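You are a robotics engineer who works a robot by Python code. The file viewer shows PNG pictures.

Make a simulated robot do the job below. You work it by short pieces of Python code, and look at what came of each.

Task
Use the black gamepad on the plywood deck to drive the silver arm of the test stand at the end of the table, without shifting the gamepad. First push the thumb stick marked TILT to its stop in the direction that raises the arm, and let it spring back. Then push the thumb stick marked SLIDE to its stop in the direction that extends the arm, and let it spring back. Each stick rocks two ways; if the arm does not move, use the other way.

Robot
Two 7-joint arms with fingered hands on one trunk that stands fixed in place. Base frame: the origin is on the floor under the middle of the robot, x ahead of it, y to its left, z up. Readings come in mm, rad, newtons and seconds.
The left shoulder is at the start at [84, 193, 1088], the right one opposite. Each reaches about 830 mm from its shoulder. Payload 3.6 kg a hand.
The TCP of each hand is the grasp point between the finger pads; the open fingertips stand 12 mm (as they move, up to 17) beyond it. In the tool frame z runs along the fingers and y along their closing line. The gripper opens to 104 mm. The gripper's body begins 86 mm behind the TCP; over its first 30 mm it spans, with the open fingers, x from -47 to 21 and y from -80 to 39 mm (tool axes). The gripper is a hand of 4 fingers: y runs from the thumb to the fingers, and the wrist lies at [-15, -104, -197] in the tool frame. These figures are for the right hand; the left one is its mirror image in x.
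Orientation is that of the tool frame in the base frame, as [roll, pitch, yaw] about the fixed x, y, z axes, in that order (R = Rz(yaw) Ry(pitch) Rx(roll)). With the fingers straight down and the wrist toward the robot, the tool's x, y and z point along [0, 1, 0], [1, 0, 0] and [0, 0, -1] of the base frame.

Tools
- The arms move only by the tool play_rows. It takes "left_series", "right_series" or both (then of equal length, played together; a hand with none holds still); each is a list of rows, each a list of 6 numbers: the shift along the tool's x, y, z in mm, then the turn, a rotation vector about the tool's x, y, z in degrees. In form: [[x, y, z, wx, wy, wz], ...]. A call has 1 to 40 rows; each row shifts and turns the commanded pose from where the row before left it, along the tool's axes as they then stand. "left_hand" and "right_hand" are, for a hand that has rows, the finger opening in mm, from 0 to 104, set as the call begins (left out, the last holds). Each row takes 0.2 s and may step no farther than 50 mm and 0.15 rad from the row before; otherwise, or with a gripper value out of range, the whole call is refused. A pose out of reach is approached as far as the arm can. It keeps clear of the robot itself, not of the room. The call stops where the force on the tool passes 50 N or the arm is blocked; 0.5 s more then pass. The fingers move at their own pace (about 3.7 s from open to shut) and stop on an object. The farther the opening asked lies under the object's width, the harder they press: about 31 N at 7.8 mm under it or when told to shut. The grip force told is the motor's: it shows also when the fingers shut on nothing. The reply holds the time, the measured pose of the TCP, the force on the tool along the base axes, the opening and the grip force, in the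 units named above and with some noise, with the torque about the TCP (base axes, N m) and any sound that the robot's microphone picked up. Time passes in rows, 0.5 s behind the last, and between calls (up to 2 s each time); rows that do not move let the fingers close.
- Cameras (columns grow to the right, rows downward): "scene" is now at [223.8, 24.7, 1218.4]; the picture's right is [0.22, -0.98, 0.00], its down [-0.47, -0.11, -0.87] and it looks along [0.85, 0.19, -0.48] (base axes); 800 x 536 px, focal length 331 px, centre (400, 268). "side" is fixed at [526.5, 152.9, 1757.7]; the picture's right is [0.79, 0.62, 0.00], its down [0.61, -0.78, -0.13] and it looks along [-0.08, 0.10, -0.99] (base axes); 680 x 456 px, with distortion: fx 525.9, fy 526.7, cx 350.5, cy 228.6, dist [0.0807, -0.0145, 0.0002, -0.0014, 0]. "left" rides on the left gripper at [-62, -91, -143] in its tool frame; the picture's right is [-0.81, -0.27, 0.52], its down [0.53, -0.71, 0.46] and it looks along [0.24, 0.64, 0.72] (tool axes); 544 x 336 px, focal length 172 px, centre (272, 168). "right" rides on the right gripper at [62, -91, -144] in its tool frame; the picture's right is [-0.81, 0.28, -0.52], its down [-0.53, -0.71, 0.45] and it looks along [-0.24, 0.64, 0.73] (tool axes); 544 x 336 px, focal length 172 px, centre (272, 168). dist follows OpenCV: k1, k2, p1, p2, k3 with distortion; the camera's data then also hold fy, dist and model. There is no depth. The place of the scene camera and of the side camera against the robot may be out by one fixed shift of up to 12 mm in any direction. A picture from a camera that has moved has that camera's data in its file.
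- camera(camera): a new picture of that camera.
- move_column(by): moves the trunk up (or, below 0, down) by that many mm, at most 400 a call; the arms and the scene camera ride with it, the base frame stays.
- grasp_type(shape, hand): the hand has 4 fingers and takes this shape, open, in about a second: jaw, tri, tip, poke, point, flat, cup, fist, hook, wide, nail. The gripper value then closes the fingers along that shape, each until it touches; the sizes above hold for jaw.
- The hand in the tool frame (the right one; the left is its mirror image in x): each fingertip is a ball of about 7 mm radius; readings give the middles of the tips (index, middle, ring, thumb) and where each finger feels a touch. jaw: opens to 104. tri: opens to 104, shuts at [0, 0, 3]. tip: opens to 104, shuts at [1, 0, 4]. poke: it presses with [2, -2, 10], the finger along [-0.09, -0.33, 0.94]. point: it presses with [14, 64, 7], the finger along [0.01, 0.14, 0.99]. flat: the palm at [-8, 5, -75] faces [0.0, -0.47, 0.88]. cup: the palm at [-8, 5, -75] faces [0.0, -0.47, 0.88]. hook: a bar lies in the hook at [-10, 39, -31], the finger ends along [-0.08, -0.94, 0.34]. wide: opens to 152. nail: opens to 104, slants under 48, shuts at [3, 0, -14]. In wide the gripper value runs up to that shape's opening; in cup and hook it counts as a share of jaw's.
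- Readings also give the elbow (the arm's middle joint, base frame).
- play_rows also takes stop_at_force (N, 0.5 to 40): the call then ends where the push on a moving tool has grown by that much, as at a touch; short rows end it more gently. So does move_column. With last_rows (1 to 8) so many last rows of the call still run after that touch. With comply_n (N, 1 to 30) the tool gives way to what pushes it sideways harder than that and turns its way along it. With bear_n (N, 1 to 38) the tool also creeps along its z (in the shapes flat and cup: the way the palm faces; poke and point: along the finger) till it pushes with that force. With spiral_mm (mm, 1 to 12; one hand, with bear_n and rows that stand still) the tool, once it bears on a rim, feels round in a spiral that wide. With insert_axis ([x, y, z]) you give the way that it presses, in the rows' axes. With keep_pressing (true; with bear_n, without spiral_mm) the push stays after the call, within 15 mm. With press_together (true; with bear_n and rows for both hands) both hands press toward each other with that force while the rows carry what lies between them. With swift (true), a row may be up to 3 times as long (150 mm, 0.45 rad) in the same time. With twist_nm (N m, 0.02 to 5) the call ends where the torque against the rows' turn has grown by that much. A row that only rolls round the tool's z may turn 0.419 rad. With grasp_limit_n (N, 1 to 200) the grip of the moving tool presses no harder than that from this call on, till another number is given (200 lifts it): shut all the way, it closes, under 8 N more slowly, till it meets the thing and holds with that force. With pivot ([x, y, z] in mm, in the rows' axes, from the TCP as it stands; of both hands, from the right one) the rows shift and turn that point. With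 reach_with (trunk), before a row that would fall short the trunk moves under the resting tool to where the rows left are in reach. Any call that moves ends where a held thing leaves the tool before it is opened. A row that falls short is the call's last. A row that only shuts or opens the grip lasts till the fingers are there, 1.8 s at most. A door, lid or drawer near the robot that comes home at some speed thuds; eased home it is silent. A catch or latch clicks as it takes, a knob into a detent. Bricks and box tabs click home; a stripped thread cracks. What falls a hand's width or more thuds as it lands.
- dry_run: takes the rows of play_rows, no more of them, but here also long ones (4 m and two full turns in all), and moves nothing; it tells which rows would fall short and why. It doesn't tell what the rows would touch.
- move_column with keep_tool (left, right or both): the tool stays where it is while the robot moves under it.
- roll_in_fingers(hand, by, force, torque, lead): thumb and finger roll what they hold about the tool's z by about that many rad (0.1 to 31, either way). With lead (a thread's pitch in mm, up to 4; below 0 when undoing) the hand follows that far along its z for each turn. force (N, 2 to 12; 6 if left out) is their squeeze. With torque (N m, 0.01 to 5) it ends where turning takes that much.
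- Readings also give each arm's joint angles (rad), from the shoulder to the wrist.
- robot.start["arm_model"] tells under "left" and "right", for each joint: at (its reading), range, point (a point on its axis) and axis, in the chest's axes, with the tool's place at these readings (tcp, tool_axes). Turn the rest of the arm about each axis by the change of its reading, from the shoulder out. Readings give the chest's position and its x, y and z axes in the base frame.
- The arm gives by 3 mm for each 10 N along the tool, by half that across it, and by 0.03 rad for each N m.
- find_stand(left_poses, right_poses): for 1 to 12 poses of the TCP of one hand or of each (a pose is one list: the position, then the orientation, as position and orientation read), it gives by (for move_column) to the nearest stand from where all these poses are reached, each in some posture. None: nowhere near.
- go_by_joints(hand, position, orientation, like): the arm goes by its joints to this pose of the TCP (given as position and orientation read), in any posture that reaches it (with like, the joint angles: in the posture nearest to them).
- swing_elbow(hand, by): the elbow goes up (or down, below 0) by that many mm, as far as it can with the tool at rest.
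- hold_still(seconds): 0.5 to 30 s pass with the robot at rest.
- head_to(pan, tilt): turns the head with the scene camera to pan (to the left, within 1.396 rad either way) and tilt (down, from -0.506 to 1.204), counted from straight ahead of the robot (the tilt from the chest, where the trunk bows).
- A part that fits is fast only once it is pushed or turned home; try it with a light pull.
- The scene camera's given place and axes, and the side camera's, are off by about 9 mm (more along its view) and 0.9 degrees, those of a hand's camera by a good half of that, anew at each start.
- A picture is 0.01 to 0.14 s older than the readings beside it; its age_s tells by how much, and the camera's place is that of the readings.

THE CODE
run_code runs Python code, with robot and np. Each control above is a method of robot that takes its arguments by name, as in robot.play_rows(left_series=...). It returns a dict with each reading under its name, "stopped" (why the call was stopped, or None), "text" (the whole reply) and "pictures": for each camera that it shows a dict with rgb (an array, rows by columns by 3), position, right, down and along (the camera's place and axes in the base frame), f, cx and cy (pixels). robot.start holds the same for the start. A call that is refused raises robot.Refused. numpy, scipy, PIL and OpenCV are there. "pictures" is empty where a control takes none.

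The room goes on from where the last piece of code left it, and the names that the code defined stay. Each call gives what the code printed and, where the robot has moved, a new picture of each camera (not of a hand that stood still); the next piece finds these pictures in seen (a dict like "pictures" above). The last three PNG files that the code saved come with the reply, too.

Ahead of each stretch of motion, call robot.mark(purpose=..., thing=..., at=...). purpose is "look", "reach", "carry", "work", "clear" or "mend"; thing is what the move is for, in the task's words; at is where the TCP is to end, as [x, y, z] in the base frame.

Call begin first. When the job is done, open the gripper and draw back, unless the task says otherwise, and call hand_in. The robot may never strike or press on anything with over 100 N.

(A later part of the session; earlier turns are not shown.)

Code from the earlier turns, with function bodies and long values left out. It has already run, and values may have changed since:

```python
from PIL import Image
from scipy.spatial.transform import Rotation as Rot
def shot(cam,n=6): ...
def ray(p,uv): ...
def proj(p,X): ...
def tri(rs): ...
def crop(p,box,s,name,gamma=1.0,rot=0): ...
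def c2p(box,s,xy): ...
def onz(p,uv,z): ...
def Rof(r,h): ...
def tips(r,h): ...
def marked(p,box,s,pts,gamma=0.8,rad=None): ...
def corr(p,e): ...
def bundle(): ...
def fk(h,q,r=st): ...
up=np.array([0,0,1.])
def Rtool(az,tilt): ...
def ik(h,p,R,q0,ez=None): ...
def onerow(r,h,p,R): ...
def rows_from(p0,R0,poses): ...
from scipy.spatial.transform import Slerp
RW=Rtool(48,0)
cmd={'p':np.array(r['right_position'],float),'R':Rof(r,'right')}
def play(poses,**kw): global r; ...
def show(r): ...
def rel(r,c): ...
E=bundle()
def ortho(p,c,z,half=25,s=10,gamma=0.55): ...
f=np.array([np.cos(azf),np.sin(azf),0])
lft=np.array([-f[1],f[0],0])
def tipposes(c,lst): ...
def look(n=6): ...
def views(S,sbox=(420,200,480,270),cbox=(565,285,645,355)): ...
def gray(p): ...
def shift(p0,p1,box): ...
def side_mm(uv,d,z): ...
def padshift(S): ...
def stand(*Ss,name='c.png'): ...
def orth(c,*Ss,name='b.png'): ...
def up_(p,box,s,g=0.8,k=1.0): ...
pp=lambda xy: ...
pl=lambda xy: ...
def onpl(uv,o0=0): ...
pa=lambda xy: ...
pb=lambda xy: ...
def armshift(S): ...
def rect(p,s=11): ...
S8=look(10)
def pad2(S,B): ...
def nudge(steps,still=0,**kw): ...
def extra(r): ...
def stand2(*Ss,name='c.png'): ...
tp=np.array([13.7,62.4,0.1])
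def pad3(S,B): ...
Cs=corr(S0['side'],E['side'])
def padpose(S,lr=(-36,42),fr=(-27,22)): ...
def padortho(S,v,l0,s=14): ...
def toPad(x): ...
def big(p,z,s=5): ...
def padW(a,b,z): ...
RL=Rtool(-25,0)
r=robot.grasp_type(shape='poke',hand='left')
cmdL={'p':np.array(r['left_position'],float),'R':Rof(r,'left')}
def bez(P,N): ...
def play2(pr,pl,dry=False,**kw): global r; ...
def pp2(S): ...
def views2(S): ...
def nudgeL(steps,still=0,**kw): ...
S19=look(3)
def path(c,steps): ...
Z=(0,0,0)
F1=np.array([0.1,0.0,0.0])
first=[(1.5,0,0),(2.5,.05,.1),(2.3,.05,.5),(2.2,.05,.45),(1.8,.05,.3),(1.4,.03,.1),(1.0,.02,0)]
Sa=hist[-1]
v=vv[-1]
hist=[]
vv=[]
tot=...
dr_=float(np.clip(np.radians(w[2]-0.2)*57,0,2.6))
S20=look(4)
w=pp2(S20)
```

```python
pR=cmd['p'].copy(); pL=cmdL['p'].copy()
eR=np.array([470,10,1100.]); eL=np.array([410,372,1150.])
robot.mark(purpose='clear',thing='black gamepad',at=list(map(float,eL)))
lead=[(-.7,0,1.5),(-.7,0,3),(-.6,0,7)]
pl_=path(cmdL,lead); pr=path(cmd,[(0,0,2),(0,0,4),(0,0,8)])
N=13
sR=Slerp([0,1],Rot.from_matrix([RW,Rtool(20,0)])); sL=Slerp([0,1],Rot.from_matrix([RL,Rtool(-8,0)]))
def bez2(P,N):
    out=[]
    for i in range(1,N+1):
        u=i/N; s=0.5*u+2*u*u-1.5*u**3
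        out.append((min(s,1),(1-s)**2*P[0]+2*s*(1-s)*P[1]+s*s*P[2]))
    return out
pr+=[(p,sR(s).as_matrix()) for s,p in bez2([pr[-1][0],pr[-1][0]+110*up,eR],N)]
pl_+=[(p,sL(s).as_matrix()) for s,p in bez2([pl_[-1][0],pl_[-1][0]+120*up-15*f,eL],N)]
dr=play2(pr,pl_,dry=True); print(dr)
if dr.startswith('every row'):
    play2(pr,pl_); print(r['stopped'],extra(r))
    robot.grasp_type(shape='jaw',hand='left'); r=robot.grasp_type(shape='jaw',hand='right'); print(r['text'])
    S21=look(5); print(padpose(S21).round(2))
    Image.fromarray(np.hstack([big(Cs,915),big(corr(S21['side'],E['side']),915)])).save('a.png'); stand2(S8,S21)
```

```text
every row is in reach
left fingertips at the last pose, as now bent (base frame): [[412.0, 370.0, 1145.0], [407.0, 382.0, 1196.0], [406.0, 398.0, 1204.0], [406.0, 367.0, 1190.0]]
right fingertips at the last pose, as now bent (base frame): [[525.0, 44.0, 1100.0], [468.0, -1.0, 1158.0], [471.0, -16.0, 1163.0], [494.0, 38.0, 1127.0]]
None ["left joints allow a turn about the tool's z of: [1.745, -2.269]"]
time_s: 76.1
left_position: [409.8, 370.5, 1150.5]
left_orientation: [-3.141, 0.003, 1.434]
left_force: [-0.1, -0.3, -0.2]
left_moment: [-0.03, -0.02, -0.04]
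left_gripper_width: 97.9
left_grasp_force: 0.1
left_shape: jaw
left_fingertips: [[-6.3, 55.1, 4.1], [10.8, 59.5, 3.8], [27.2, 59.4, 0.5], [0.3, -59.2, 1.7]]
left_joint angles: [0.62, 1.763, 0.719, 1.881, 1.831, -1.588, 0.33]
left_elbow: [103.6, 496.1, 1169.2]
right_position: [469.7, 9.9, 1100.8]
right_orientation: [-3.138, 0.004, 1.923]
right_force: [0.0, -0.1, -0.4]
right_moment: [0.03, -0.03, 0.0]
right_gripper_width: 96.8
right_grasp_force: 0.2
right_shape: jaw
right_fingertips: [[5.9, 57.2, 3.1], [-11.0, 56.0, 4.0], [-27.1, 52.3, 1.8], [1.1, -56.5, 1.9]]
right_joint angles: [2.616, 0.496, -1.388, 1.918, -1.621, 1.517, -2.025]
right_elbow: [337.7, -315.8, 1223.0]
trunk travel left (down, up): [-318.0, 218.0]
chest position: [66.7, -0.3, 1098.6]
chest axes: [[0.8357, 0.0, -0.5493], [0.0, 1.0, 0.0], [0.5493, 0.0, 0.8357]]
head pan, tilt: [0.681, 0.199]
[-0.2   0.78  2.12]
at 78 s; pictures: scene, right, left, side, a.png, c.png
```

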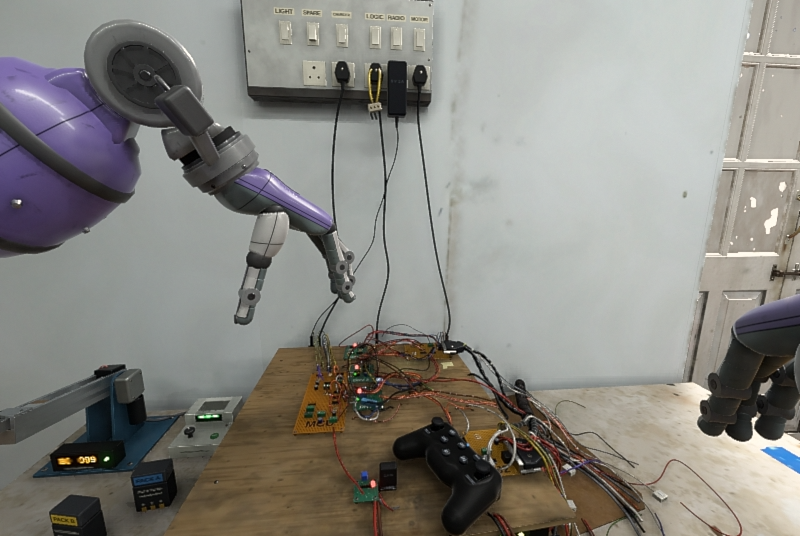

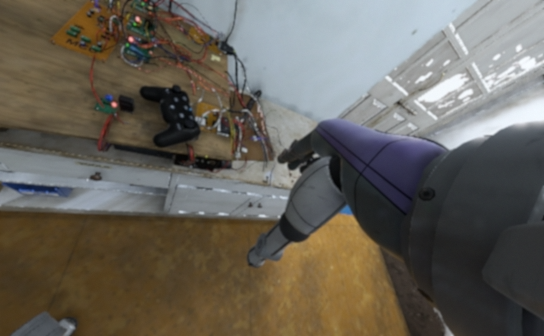

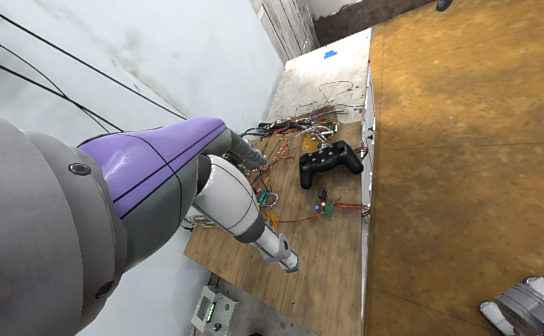

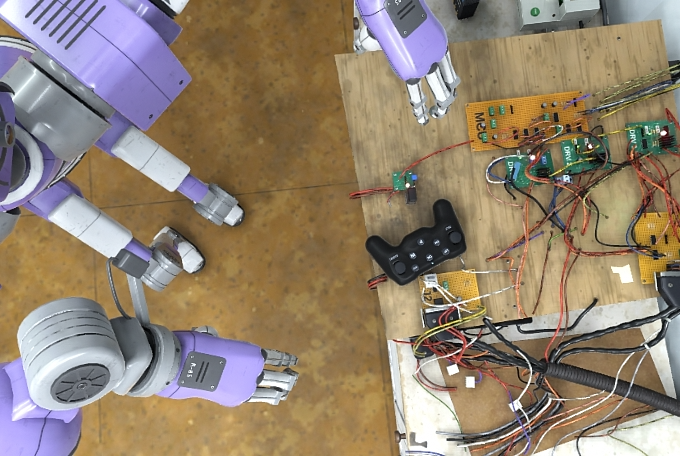

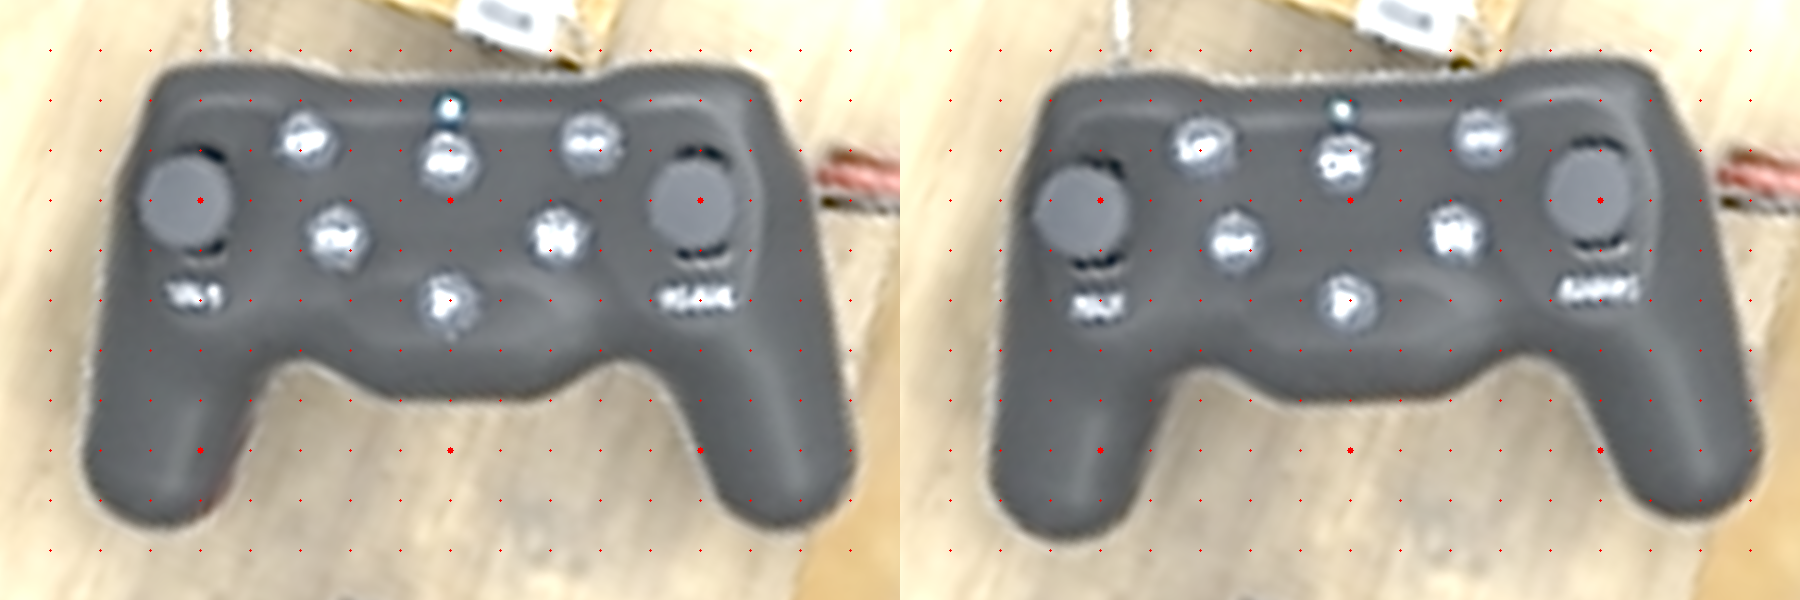

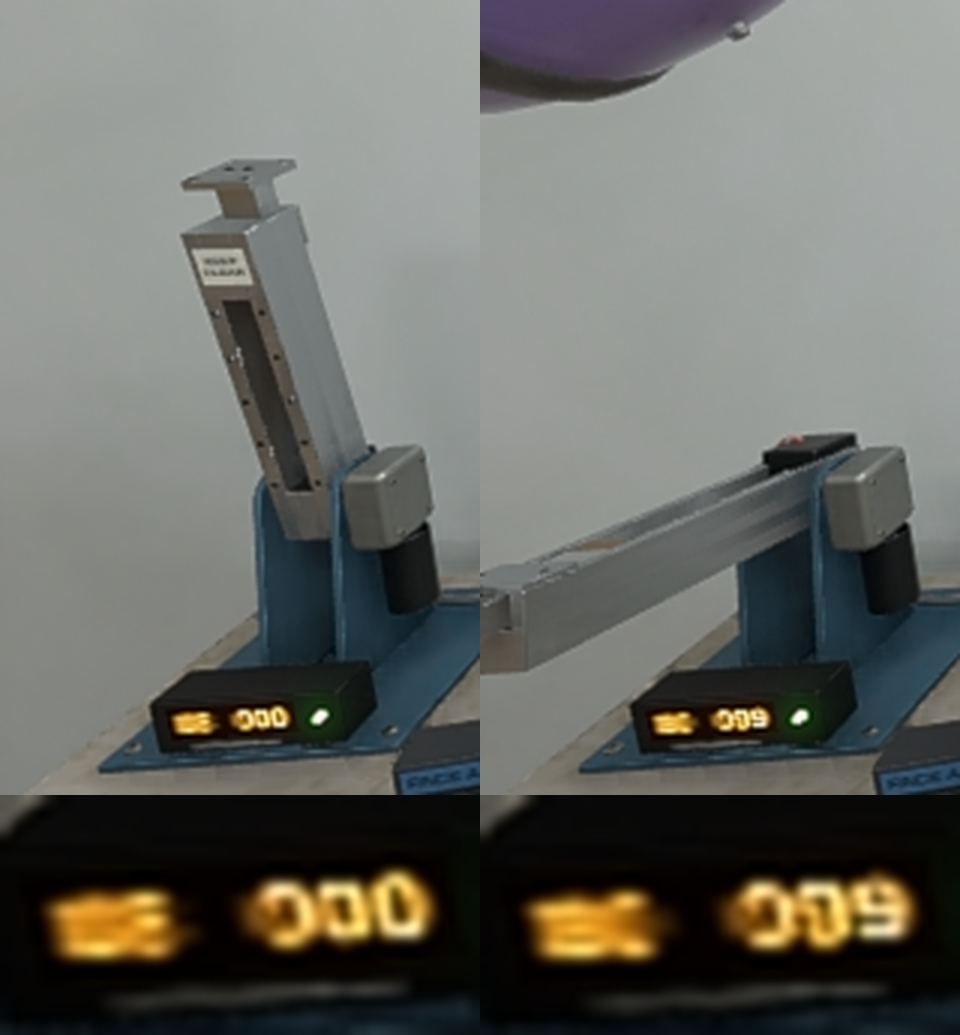

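Request:
hand_in()

```text
Handed in.
```

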